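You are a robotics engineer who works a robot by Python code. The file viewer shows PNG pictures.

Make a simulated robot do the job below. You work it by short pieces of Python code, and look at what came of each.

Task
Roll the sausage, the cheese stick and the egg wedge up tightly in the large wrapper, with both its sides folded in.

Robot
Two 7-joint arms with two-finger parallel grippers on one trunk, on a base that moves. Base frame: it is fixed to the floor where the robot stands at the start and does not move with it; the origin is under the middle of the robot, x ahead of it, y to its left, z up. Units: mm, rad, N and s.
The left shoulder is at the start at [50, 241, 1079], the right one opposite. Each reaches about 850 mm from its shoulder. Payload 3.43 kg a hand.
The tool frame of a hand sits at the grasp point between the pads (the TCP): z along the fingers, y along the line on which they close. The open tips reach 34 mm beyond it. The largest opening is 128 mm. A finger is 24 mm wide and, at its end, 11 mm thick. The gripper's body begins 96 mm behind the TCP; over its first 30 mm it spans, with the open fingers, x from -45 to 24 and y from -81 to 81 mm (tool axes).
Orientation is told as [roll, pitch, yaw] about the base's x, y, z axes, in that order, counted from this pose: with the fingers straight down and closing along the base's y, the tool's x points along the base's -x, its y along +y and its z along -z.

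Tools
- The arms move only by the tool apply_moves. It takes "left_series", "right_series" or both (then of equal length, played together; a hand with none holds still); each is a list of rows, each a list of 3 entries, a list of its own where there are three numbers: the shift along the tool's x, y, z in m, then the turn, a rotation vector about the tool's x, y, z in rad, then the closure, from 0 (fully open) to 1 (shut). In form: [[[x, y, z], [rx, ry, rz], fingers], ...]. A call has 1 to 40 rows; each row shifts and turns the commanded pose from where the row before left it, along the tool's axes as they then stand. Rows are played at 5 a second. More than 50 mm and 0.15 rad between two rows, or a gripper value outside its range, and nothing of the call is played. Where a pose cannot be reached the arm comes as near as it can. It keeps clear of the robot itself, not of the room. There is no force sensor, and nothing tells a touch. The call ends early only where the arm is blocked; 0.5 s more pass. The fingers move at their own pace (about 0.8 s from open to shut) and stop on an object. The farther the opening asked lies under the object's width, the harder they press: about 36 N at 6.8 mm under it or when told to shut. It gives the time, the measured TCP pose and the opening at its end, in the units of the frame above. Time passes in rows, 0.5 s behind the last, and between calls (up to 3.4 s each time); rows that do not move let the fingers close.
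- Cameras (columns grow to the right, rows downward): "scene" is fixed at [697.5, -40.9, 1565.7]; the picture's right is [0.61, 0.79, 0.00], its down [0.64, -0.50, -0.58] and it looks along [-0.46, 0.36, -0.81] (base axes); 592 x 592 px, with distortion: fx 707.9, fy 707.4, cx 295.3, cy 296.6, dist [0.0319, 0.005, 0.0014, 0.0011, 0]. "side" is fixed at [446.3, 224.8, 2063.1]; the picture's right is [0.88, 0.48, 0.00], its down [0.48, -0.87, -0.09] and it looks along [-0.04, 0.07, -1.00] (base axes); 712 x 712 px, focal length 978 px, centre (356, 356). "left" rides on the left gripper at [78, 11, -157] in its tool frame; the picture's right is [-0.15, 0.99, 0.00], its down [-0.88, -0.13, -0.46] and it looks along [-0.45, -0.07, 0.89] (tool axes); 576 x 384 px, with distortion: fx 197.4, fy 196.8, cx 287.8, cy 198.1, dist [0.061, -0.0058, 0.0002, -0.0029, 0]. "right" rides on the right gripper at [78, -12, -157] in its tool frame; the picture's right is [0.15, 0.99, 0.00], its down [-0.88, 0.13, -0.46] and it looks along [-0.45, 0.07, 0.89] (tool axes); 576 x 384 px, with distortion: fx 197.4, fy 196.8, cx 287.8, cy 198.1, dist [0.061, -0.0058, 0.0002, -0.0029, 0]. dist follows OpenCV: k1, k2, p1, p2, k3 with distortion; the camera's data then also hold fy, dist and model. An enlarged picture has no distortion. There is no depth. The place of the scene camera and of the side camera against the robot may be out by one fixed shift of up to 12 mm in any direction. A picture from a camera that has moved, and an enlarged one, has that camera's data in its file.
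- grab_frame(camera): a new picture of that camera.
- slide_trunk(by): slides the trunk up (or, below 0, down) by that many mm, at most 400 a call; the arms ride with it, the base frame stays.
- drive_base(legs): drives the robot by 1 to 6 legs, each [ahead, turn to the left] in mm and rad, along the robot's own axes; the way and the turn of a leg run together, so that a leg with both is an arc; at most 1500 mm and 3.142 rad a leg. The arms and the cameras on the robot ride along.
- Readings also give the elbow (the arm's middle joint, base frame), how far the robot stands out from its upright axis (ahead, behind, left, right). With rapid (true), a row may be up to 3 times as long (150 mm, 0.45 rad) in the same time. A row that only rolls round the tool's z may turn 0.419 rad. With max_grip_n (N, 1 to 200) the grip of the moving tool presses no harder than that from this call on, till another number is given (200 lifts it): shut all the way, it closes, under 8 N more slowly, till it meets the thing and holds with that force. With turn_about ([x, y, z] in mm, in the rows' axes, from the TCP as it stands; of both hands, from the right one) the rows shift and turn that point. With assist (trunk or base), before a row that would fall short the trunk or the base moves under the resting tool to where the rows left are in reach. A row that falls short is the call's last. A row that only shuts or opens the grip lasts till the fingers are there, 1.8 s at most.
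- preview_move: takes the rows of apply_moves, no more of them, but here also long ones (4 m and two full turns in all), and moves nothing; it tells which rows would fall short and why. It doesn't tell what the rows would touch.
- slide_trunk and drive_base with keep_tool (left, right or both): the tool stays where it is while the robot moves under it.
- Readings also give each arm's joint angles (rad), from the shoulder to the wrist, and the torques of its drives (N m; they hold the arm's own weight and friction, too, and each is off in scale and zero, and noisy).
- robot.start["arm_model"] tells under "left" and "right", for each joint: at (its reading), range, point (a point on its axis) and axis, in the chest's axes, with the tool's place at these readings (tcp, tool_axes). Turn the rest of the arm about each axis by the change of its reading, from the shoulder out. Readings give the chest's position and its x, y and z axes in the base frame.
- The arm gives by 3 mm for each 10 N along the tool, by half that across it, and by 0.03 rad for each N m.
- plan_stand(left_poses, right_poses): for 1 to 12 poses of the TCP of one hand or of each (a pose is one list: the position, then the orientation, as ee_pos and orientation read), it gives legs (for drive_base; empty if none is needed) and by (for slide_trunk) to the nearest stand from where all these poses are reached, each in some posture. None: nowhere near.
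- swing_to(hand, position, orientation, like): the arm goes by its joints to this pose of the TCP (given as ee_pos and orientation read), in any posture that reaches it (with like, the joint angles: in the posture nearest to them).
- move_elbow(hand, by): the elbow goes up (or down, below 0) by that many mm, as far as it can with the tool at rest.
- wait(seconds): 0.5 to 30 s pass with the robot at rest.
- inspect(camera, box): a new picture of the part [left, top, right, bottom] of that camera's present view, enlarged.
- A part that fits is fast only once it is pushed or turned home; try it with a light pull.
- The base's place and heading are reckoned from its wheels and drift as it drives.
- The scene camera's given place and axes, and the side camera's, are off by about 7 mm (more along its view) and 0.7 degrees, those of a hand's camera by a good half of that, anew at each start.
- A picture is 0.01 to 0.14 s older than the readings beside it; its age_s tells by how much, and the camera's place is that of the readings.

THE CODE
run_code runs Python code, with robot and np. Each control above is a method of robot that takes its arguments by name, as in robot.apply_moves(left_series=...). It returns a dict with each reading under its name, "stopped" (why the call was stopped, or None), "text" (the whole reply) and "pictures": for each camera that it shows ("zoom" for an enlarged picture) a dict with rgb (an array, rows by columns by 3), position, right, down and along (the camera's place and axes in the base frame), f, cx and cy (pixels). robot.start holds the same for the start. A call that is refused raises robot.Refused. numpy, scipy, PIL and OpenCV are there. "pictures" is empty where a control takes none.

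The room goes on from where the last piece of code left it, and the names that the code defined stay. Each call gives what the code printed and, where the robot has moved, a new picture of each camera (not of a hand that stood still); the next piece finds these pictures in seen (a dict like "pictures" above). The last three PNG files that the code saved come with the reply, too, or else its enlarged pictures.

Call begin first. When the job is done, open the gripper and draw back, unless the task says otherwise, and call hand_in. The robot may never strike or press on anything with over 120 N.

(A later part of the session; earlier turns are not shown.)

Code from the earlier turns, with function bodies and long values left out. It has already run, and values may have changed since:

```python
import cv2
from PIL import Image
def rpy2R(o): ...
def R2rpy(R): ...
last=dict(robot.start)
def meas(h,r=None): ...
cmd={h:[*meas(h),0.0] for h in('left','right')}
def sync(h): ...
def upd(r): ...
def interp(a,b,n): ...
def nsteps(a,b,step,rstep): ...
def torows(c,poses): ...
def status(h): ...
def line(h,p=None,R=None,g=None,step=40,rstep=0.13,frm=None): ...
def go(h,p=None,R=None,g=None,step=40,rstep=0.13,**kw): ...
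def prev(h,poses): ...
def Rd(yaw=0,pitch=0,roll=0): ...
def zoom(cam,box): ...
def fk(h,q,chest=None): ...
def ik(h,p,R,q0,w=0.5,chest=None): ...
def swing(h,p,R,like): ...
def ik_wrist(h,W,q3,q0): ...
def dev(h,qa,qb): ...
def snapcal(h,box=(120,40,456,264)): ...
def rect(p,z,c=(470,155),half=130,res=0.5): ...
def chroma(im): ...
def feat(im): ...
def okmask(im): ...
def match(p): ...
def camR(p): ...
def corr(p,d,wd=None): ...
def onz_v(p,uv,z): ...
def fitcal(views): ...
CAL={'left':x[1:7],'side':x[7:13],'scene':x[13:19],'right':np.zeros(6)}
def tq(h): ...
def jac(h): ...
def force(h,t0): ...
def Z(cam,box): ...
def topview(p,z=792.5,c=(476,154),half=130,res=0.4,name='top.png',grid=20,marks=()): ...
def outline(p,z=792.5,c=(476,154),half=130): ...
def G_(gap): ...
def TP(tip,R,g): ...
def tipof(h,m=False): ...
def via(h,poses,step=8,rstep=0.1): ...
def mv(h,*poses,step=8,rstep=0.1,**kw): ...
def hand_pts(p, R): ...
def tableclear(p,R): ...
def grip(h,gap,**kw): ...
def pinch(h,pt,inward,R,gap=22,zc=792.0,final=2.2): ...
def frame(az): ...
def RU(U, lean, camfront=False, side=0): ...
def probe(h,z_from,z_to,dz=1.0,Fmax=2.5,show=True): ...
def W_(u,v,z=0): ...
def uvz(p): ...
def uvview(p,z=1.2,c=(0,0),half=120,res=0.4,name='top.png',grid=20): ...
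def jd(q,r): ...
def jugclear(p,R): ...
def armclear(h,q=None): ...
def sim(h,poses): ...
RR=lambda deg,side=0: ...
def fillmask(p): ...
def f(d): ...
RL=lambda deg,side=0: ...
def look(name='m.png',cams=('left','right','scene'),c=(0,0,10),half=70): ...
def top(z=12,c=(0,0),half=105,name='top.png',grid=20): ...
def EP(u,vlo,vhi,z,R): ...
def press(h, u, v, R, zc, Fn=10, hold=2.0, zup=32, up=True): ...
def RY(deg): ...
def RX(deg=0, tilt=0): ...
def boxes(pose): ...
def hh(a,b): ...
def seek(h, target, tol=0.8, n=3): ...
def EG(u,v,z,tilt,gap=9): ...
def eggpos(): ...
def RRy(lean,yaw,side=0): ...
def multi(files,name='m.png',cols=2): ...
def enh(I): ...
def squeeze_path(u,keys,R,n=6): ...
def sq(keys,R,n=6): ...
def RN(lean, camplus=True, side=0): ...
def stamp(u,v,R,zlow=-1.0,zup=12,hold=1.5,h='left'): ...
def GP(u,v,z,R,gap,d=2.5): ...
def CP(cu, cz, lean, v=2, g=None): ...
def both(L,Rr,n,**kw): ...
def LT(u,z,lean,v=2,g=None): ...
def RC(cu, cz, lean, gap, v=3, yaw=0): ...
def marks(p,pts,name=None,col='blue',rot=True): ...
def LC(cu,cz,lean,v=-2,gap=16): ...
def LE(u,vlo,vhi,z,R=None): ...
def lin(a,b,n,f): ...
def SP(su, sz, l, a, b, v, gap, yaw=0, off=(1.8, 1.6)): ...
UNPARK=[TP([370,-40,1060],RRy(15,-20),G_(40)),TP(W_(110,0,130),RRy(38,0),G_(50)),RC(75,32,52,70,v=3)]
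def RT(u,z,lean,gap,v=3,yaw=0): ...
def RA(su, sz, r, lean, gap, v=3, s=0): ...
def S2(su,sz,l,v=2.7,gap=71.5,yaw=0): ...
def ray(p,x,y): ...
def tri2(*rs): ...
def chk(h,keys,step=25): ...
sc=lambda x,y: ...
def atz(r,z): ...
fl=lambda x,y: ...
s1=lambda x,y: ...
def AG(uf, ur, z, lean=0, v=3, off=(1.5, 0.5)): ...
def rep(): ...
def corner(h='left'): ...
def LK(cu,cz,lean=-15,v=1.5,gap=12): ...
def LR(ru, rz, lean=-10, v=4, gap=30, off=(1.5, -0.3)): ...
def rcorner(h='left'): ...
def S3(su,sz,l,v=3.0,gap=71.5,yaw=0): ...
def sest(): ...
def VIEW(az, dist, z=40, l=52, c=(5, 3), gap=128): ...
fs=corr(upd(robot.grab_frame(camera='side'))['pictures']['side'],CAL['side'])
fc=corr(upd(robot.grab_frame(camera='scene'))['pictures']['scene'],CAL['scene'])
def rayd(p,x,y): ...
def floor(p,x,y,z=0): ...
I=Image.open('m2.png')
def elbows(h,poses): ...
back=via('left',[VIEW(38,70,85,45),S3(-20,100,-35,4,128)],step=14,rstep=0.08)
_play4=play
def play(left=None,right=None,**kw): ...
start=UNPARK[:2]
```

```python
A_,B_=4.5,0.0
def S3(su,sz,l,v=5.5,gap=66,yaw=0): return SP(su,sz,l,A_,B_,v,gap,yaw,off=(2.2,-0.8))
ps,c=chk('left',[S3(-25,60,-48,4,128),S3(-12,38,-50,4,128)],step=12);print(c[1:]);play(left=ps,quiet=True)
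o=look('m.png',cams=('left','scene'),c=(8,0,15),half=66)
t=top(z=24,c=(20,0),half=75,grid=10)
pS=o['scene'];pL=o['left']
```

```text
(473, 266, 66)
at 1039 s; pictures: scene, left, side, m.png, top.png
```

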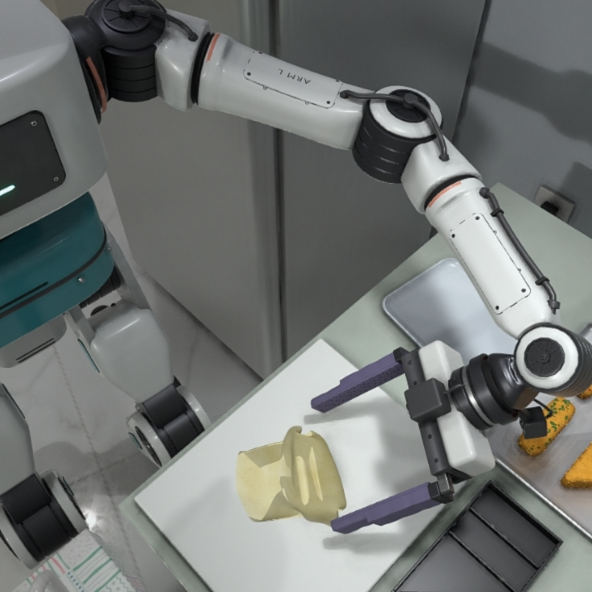

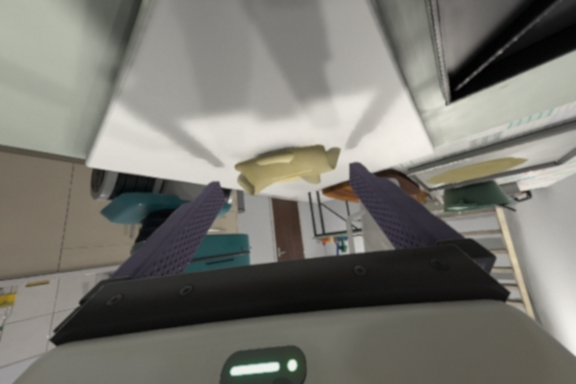

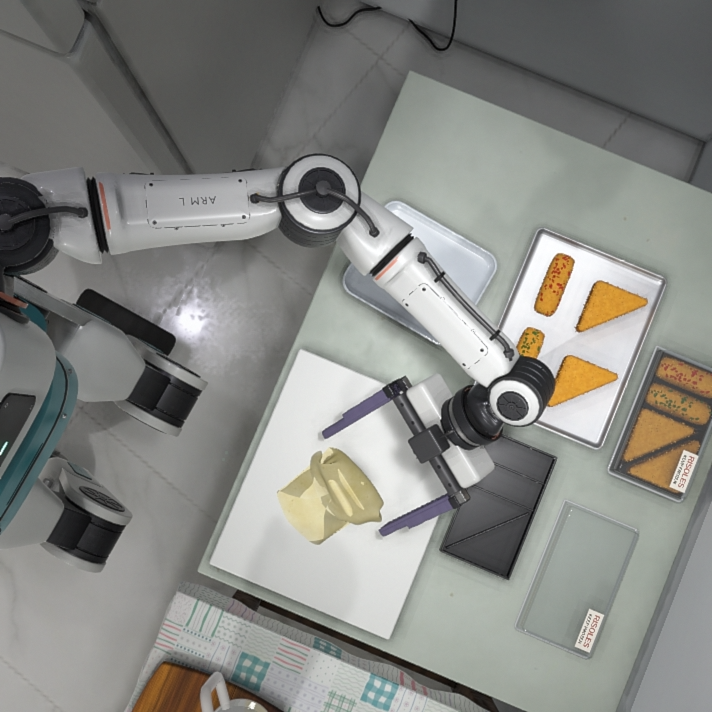

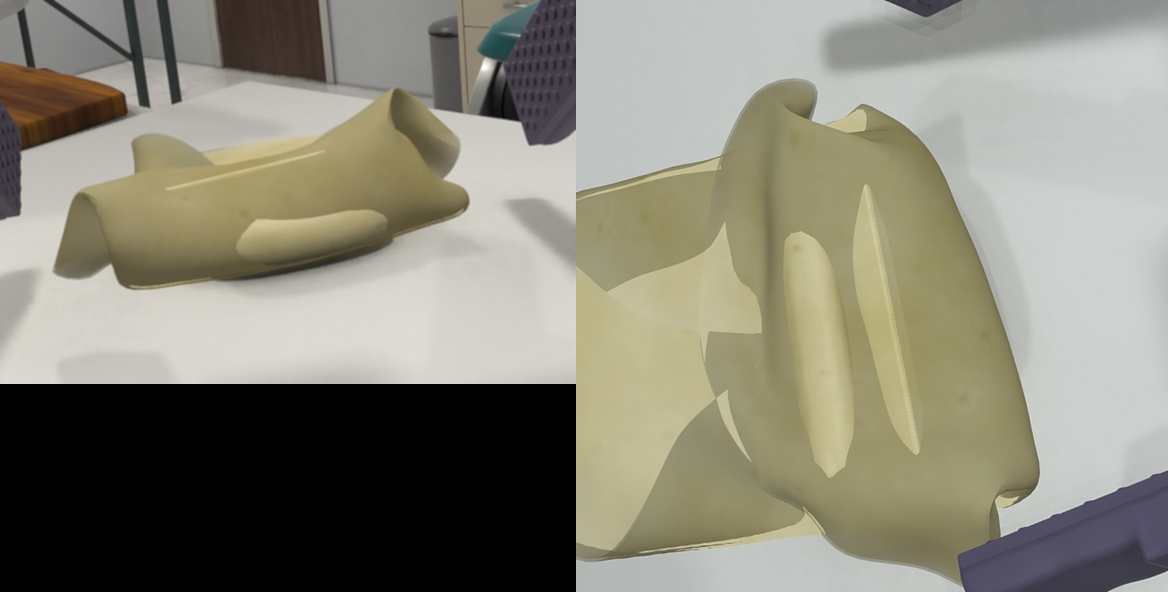

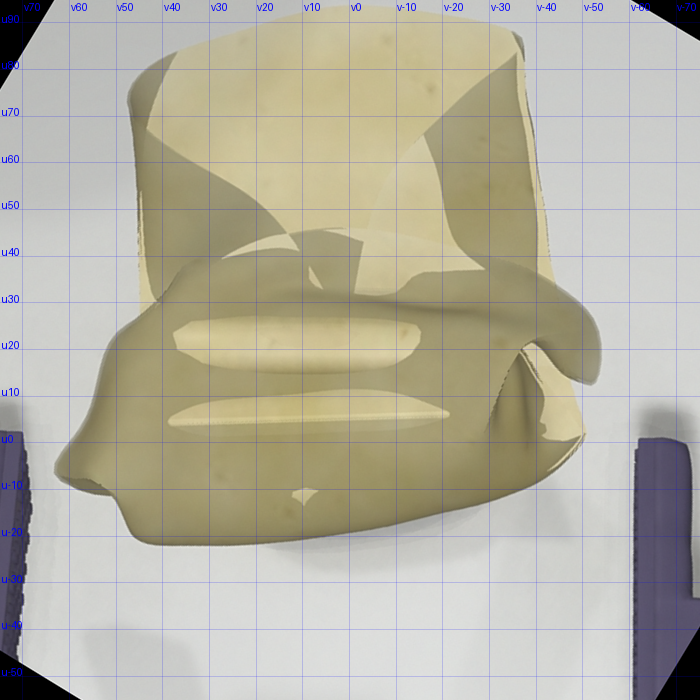

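```python
fl=lambda x,y:ray(pL,575-x,383-y);sc=lambda x,y:ray(pS,x-576,y)
print('ridge B',tri2(fl(167,188),sc(916,453)),'ridge A',tri2(fl(325,151),sc(866,186)))
print('rear B corner',tri2(fl(125,287),sc(1030,495)))
mv('left',S3(5,27,-50,4.5,128),step=5,quiet=True);s=sest()
```

```text
ridge B (array([ 5.3, 35.6, 20.9]), [2.5, 2.5]) ridge A (array([  6.5, -16.1,  27.5]), [4.8, 4.8])
rear B corner (array([-19.3,  45.7,   6.6]), [0.4, 0.4])
lean -49.9 grip point [ 7.  27.1] v 3.3 tip [10.4  3.3 24.2] low corner z 15.0 gap 127.8
at 1040 s; pictures: scene, left, side
```

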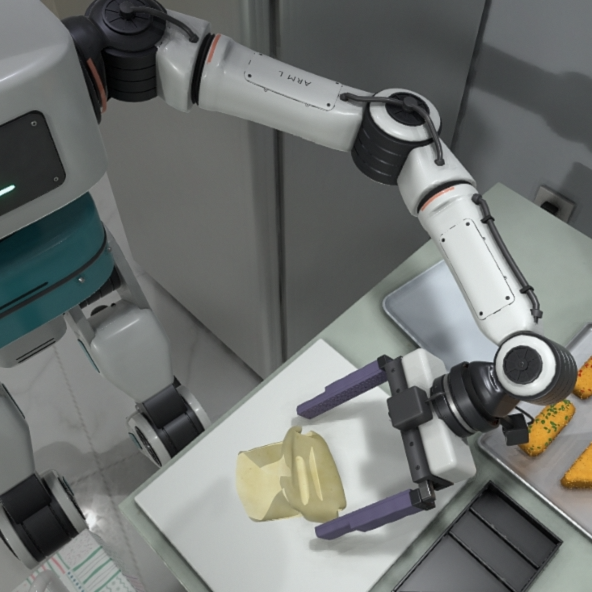

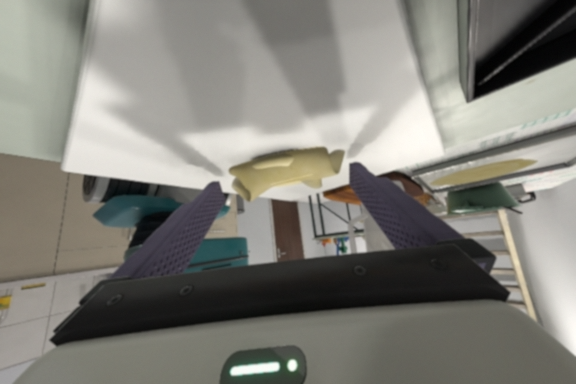

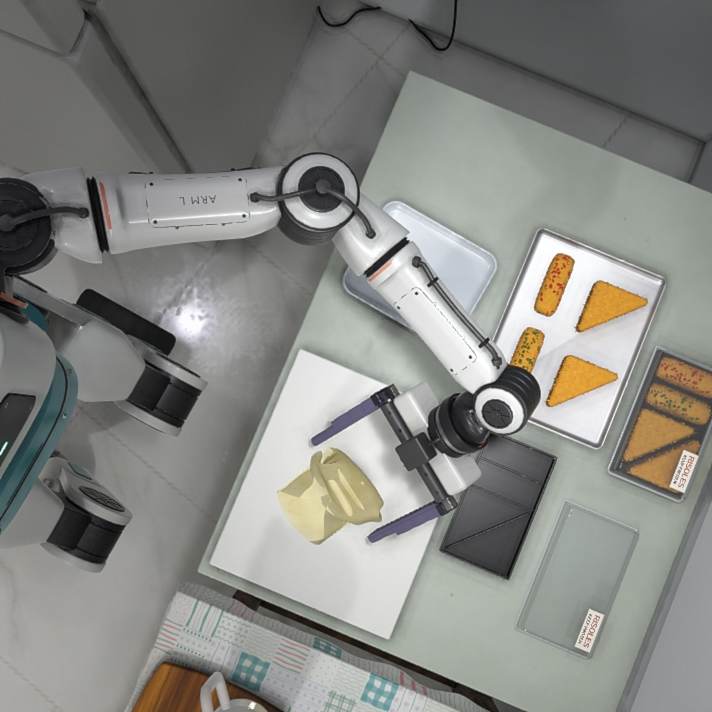

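```python
mv('left',S3(-15,60,-45,4,128),step=10,quiet=True)
ps,c=chk('right',UNPARK[:2]+[RC(86,30,53,44,v=3,yaw=-3),RC(83,12,54,44,v=3,yaw=-3)],step=20);print(len(ps),c);play(right=ps,quiet=True);t0=tq('right')
mv('right',RC(83,0.3,54,44,v=3,yaw=-3),step=2.5,quiet=True)
print('right',uvz(tipof('right',True)).round(1),force('right',t0).round(1))
keys=[S3(-5,70,-35,2.7,100),TP(W_(5,3,68),RN(-18,False),G_(80)),AG(52,-28,48,v=5)]
ps,c=chk('left',keys,step=15);print(len(ps),c[1:]);play(left=ps,quiet=True);grip('left',80)
mv('left',AG(52,-28,12,v=5),step=6,quiet=True);mv('left',AG(52,-28,4.5,v=5),step=2.5,quiet=True);rep()
o=look('m.png',c=(15,0,15),half=66)
```

```text
29 (59, 79, 19, 39)
right [77.8  3.4 11.8] [-0.2  0.2 -3.1]
22 (28, 157, 127)
left gap 79.9
left tip [13.7  5.5  5. ] cmd [13.5  5.   5. ] gap 79.9 front 53.6 rear -26.3
at 1057 s; pictures: scene, right, left, side, m.png
```

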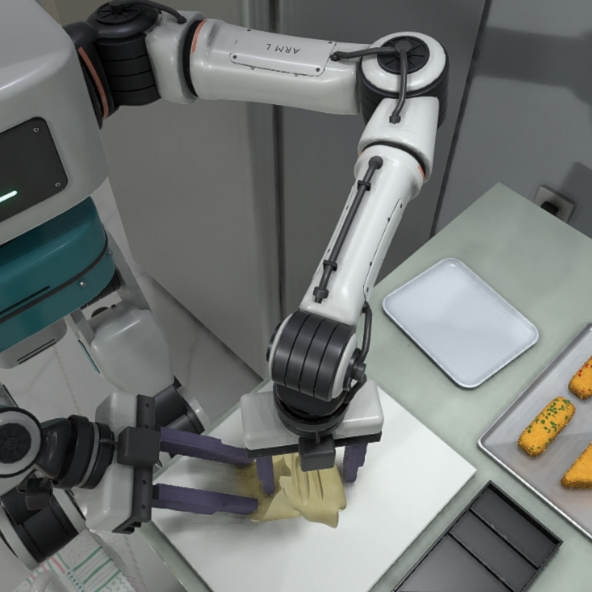

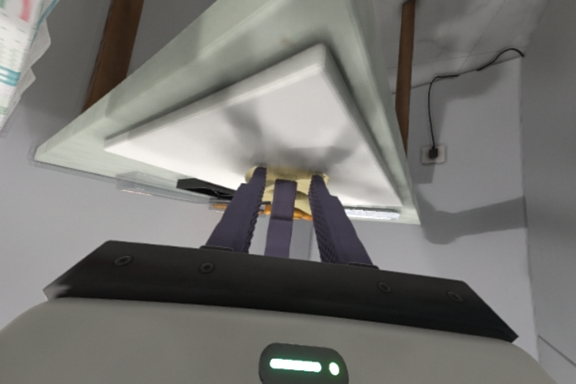

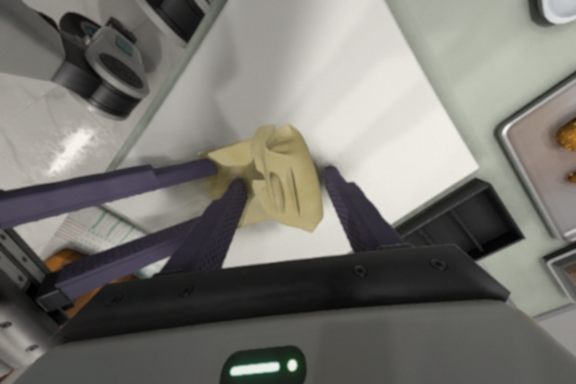

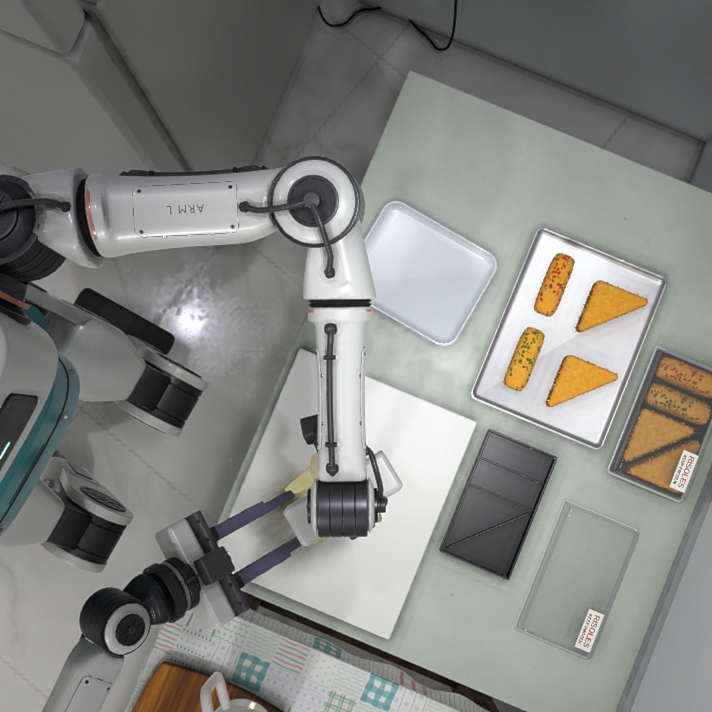

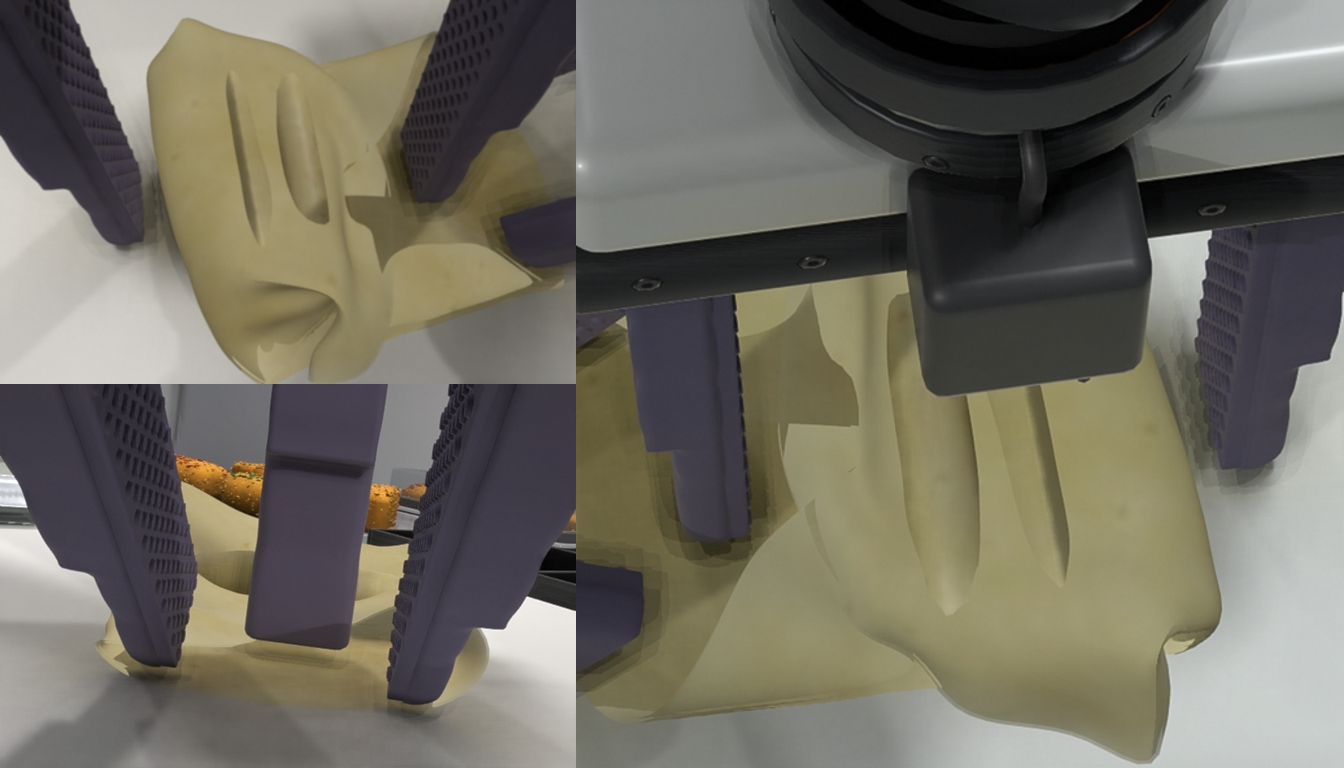

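```python
tl0=tq('left')
AG5=lambda a,b,z:AG(a,b,z,v=5)
play(left=[AG5(52,-28,3.2)]+[AG5(52-3.4*k,-28,3.2) for k in range(1,6) for _ in range(2)],quiet=True);rep();print(force('left',tl0).round(1))
o=look('m.png',c=(12,0,15),half=66)
```

```text
left tip [6.4 4.2 4.1] cmd [5.  5.  3.7] gap 65.1 front 38.9 rear -26.2
[-0.2  0.6  1.1]
at 1059 s; pictures: scene, left, side, m.png
```

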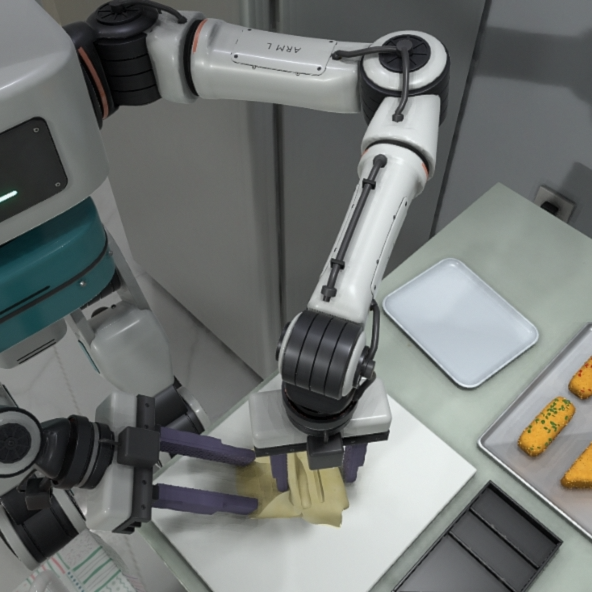

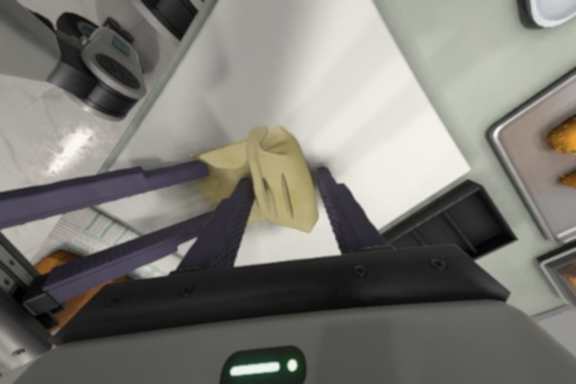

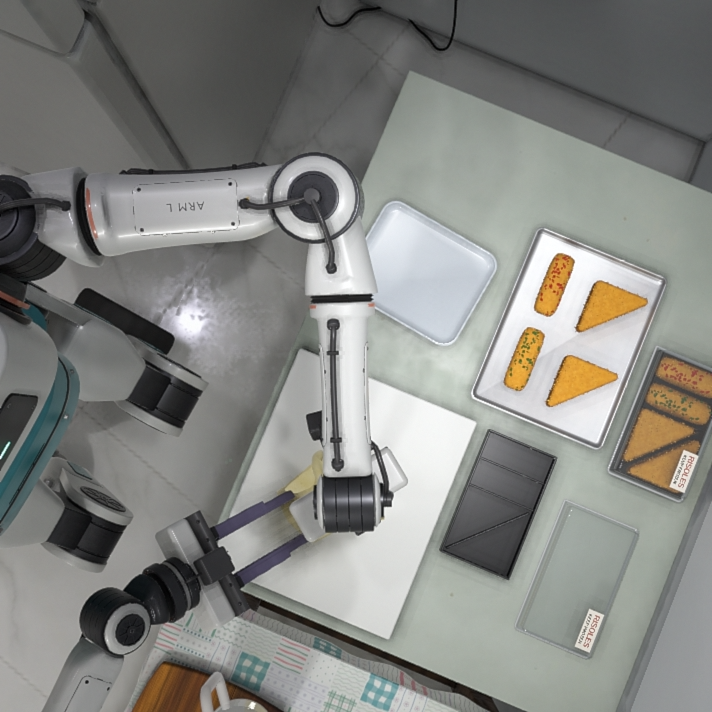

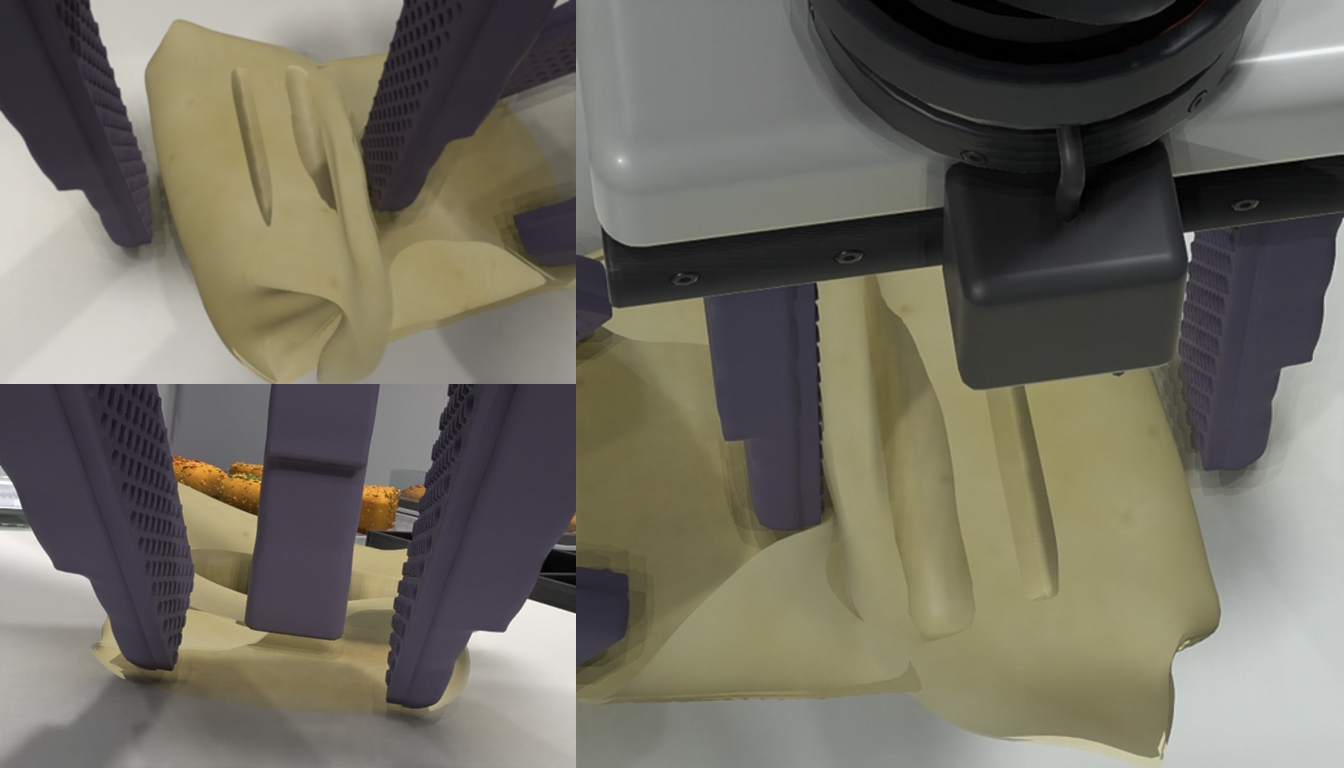

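```python
play(left=[AG5(35-3.3*k,-28,3.6) for k in range(1,4) for _ in range(2)]+[AG5(25.1,-28,3.6)],quiet=True);rep();print(force('left',tl0).round(1))
o=look('m.png',c=(6,0,15),half=66)
```

```text
left tip [-0.3  4.5  5.4] cmd [0.  5.  4.1] gap 53.1 front 26.3 rear -26.8
[ 0.2 -1.6 -0.6]
at 1062 s; pictures: scene, left, side, m.png
```

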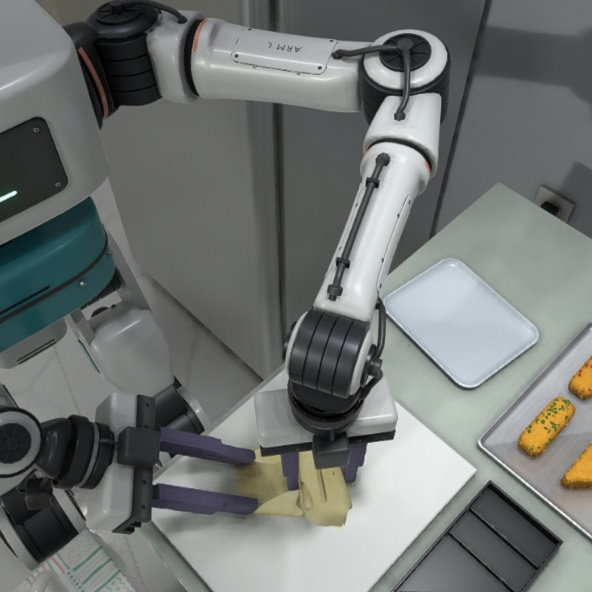

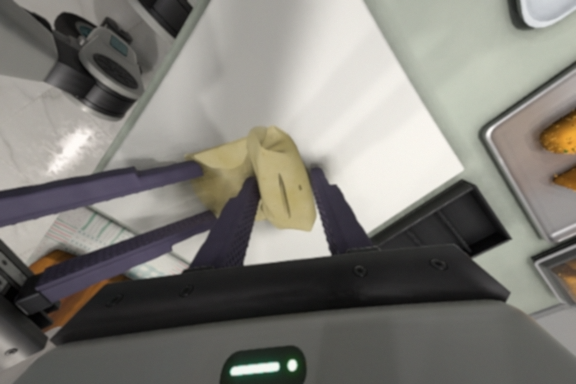

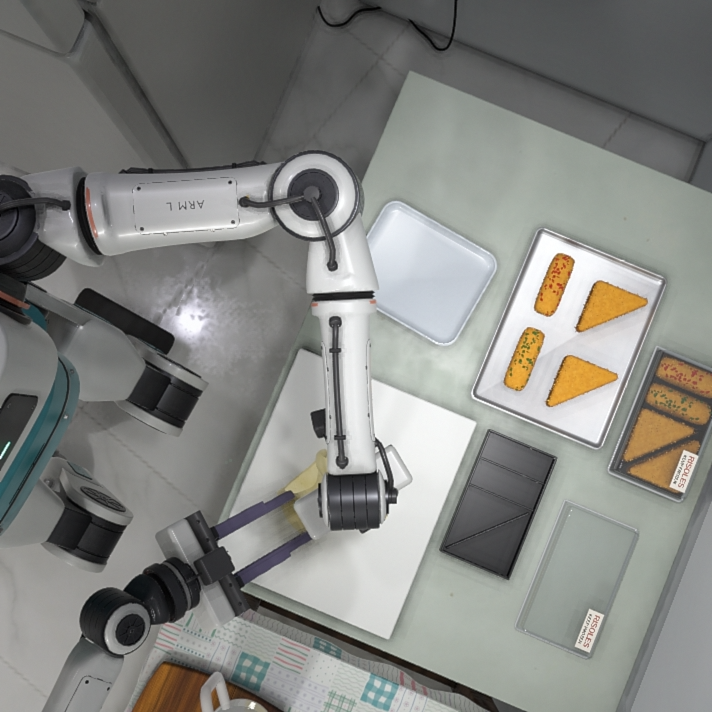

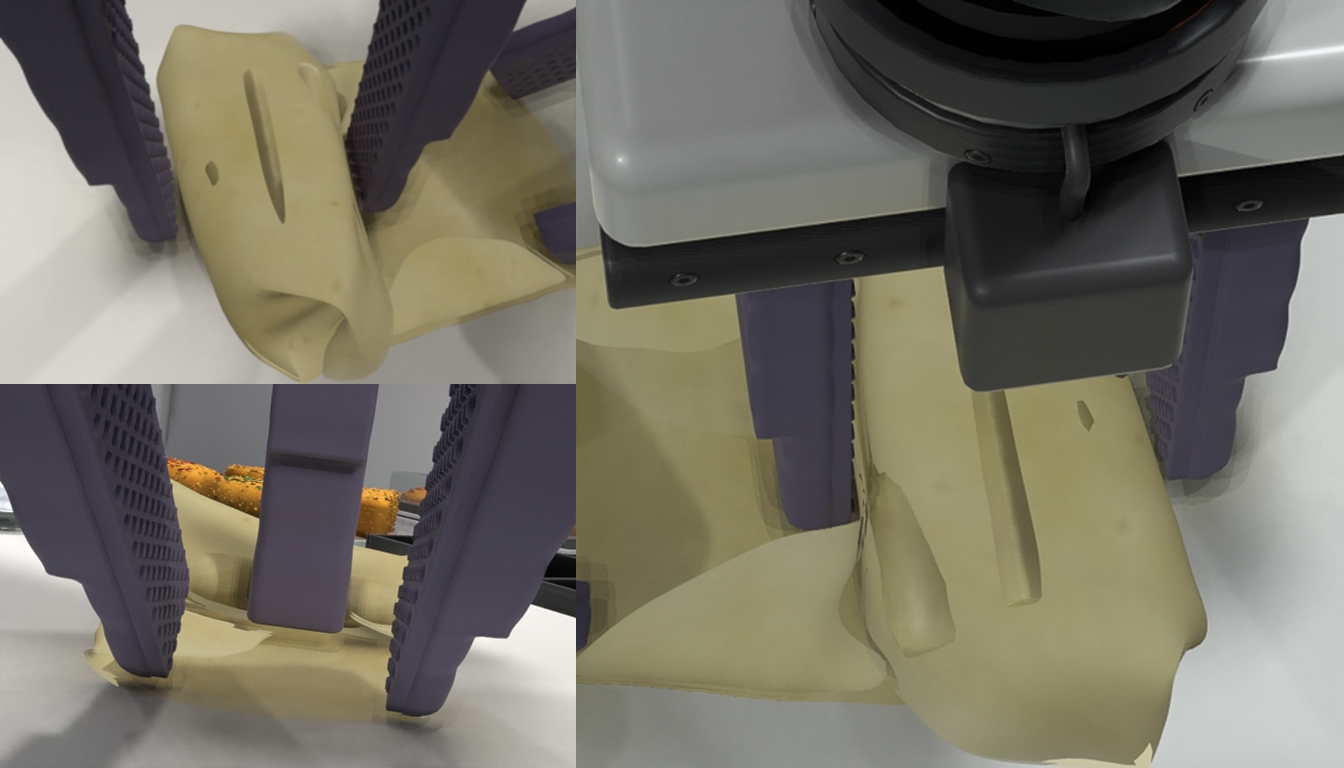

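```python
ps=[AG5(25.1-1.75*k,-28+1.75*k,3.8) for k in range(1,5) for _ in range(3)]
play(left=ps,quiet=True);rep();print(force('left',tl0).round(1))
play(left=[AG5(16,-20,3.8)]*4,quiet=True);rep();print(force('left',tl0).round(1))
o=look('m.png',c=(0,0,15),half=66)
o2=look('m2.png',cams=('right',),c=(8,3,18),half=42);p=o2['right']
marks(p,[(f'{z}',(-2,v,z)) for v in (-18,22) for z in (25,30,35,40)]+[(f'f{z}',(16,v,z)) for v in (-20,24) for z in (5,10,15,20)],name='m2.png')
I=Image.open('m2.png');I.resize((1152,768),Image.BICUBIC).save('m2.png')
```

```text
left tip [0.7 4.  5.7] cmd [0.  5.  4.3] gap 41.8 front 21.6 rear -20.2
[-0.7  0.6  1.5]
left tip [0.2 3.  4.5] cmd [-0.5  5.   4.3] gap 35.7 front 18.1 rear -17.6
[-0.   0.4  0.5]
at 1068 s; pictures: scene, left, side, m.png, m2.png
```

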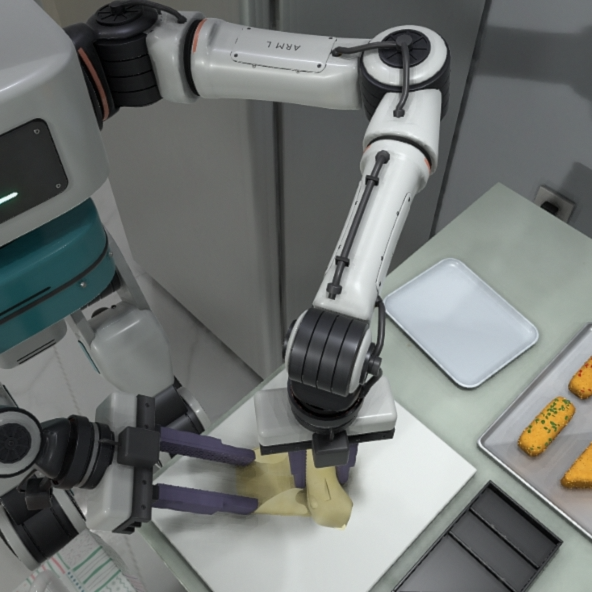

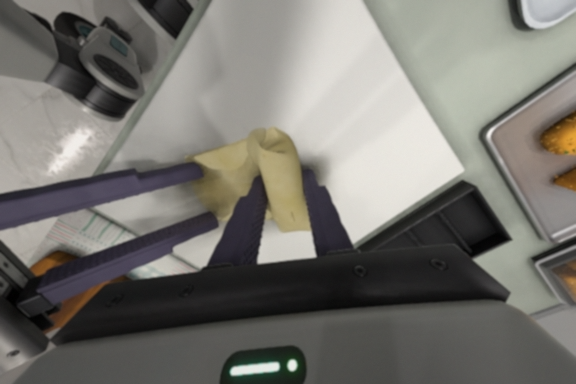

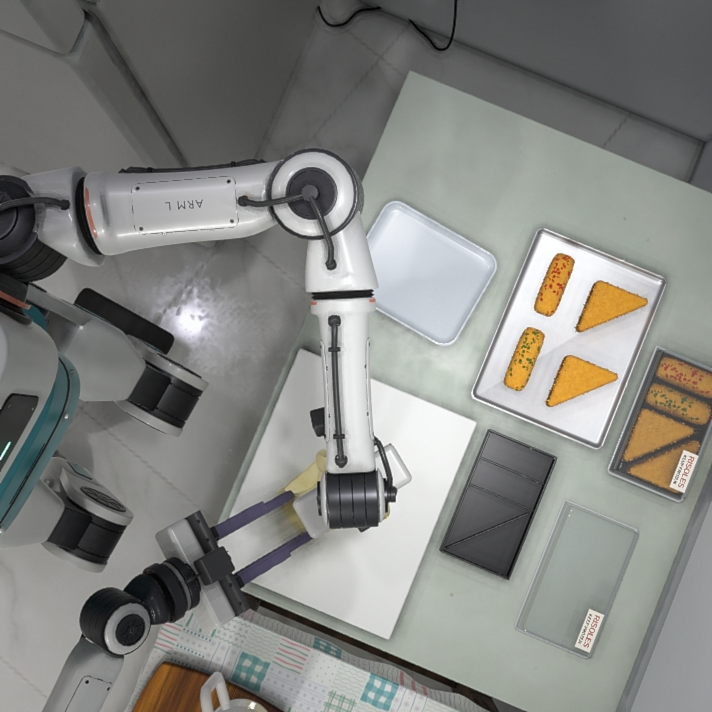

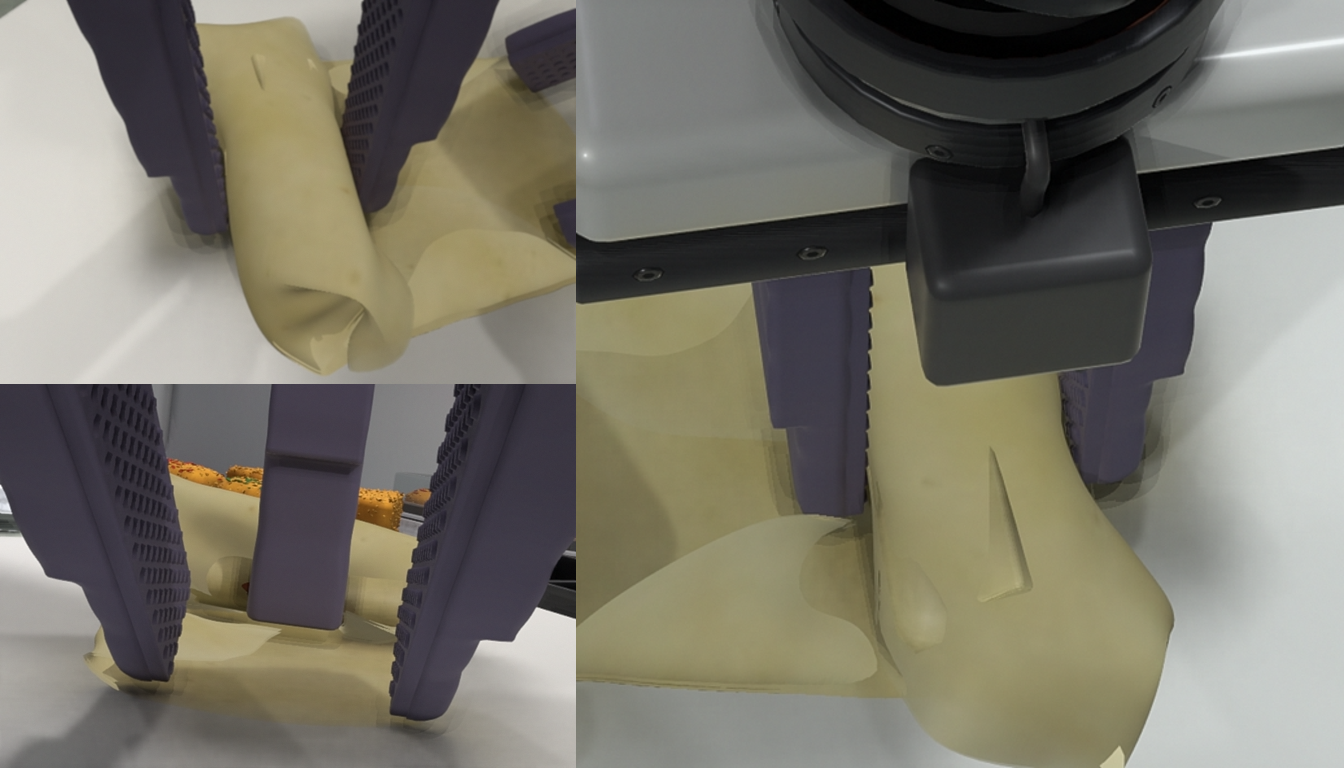

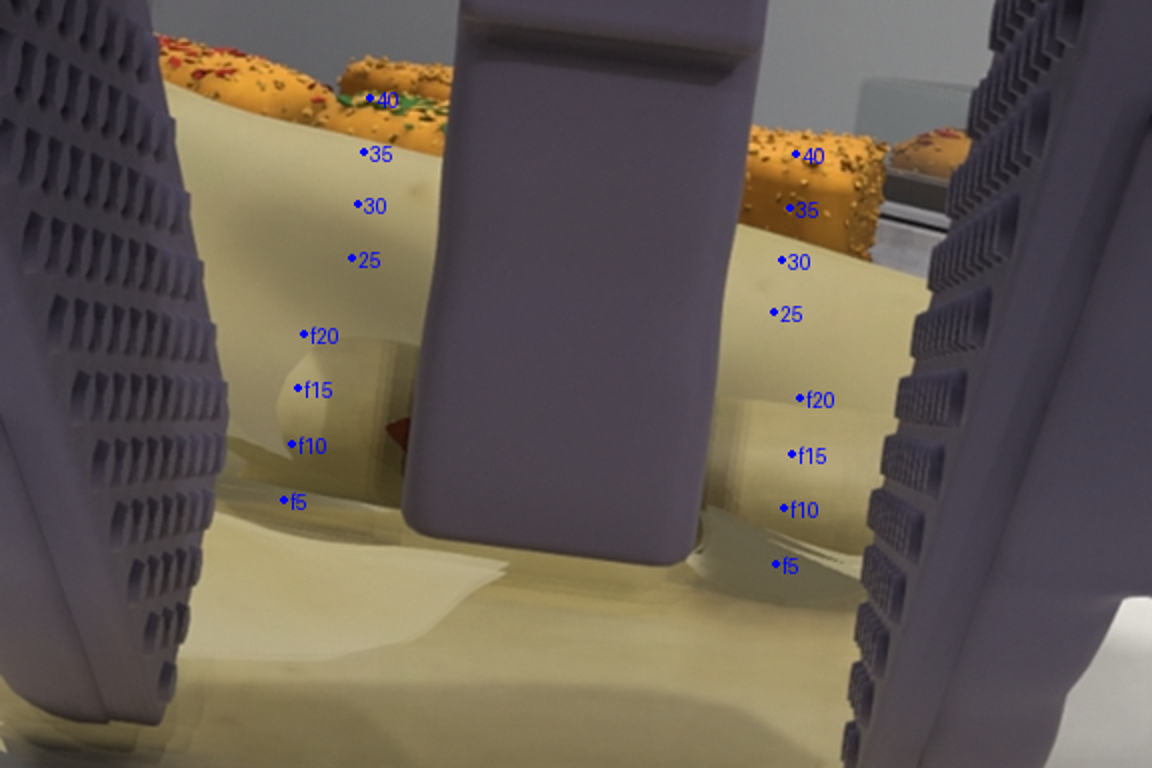

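```python
play(left=[AG5(16,-24,3.8)]*3+[AG5(14.5,-25.5,3.8),AG5(13,-27,3.8),AG5(12,-28,3.8),AG5(11,-29,3.8),AG5(11,-29,3.8)],quiet=True);rep();print(force('left',tl0).round(1),force('right',t0).round(1))
o=look('m.png',c=(-4,0,15),half=66)
```

```text
left tip [-7.1  4.   4.3] cmd [-7.5  5.   4.3] gap 39.7 front 12.8 rear -26.9
[ 0.6  0.1 -0.6] [ 0.2  0.9 -3.5]
at 1070 s; pictures: scene, left, side, m.png
```

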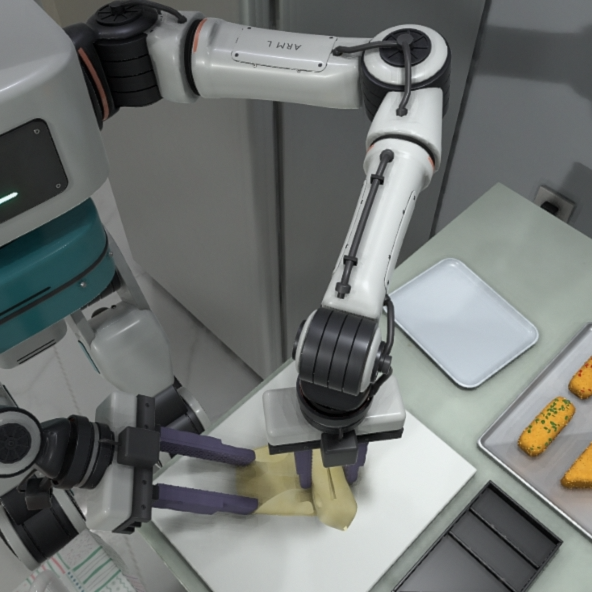

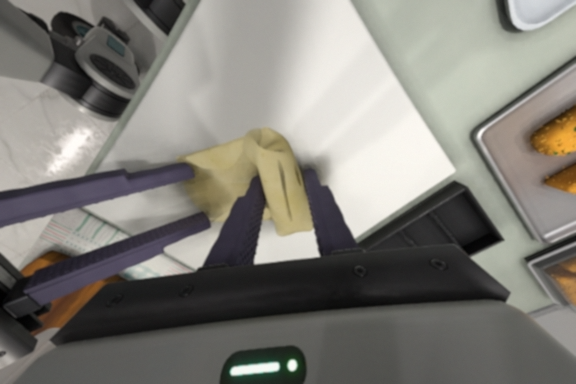

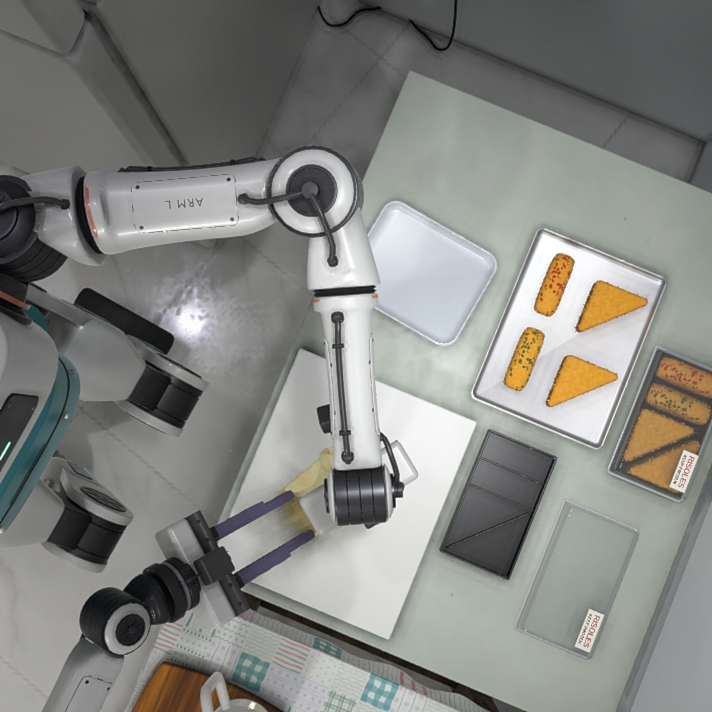

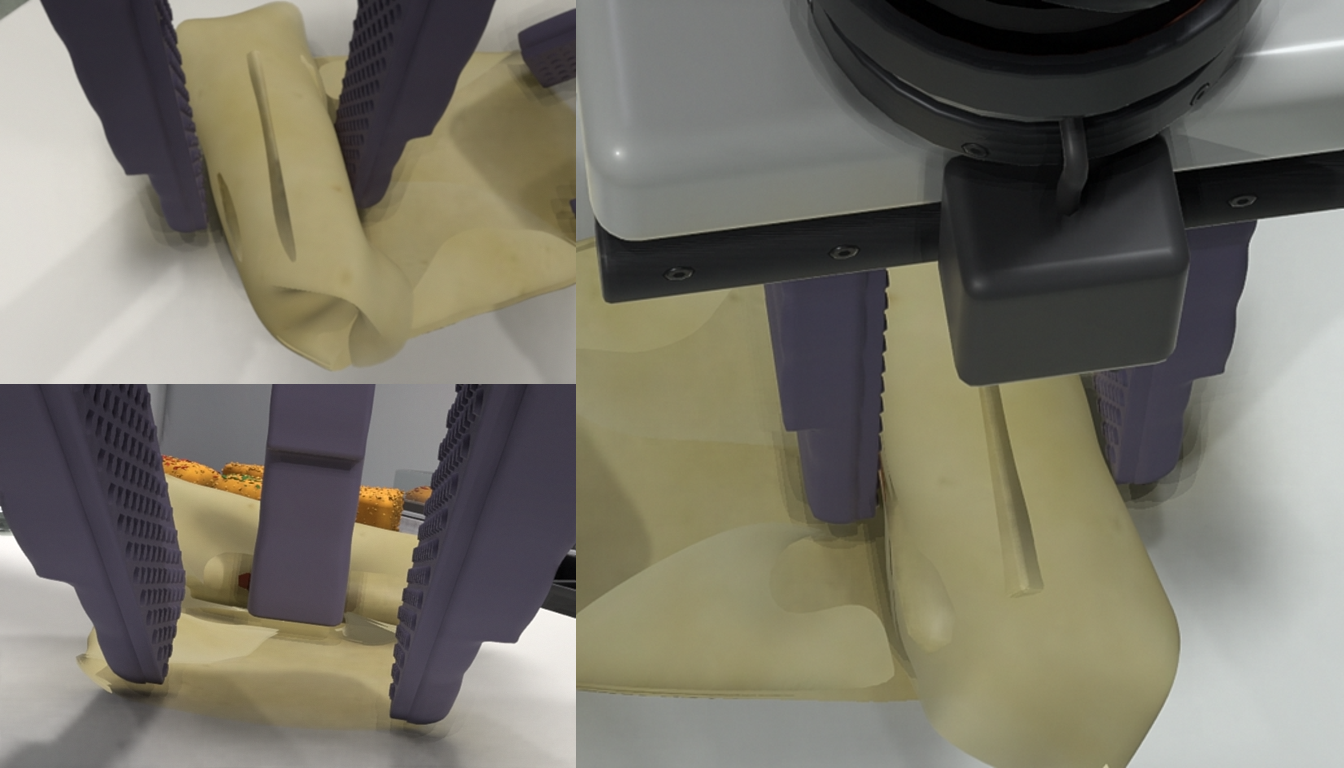

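```python
upd(robot.wait(seconds=5))
play(left=[AG5(13,-30,4.5),AG5(16,-31,5.5),AG5(20,-32,7),AG5(24,-34,10),AG5(26,-36,16)],quiet=True)
mv('left',AG5(26,-38,56),step=8,quiet=True)
keys=[TP(W_(-15,4,70),RN(-18,False),G_(90)),S3(-20,68,-35,4,128),S3(-22,42,-50,4,128)]
ps,c=chk('left',keys,step=15);print(len(ps),c[1:]);play(left=ps,quiet=True)
o=look('m.png',c=(-4,0,15),half=66)
t=top(z=26,c=(15,0),half=75,grid=10)
```

```text
23 (54, 189, 70)
at 1084 s; pictures: scene, left, side, m.png, top.png
```

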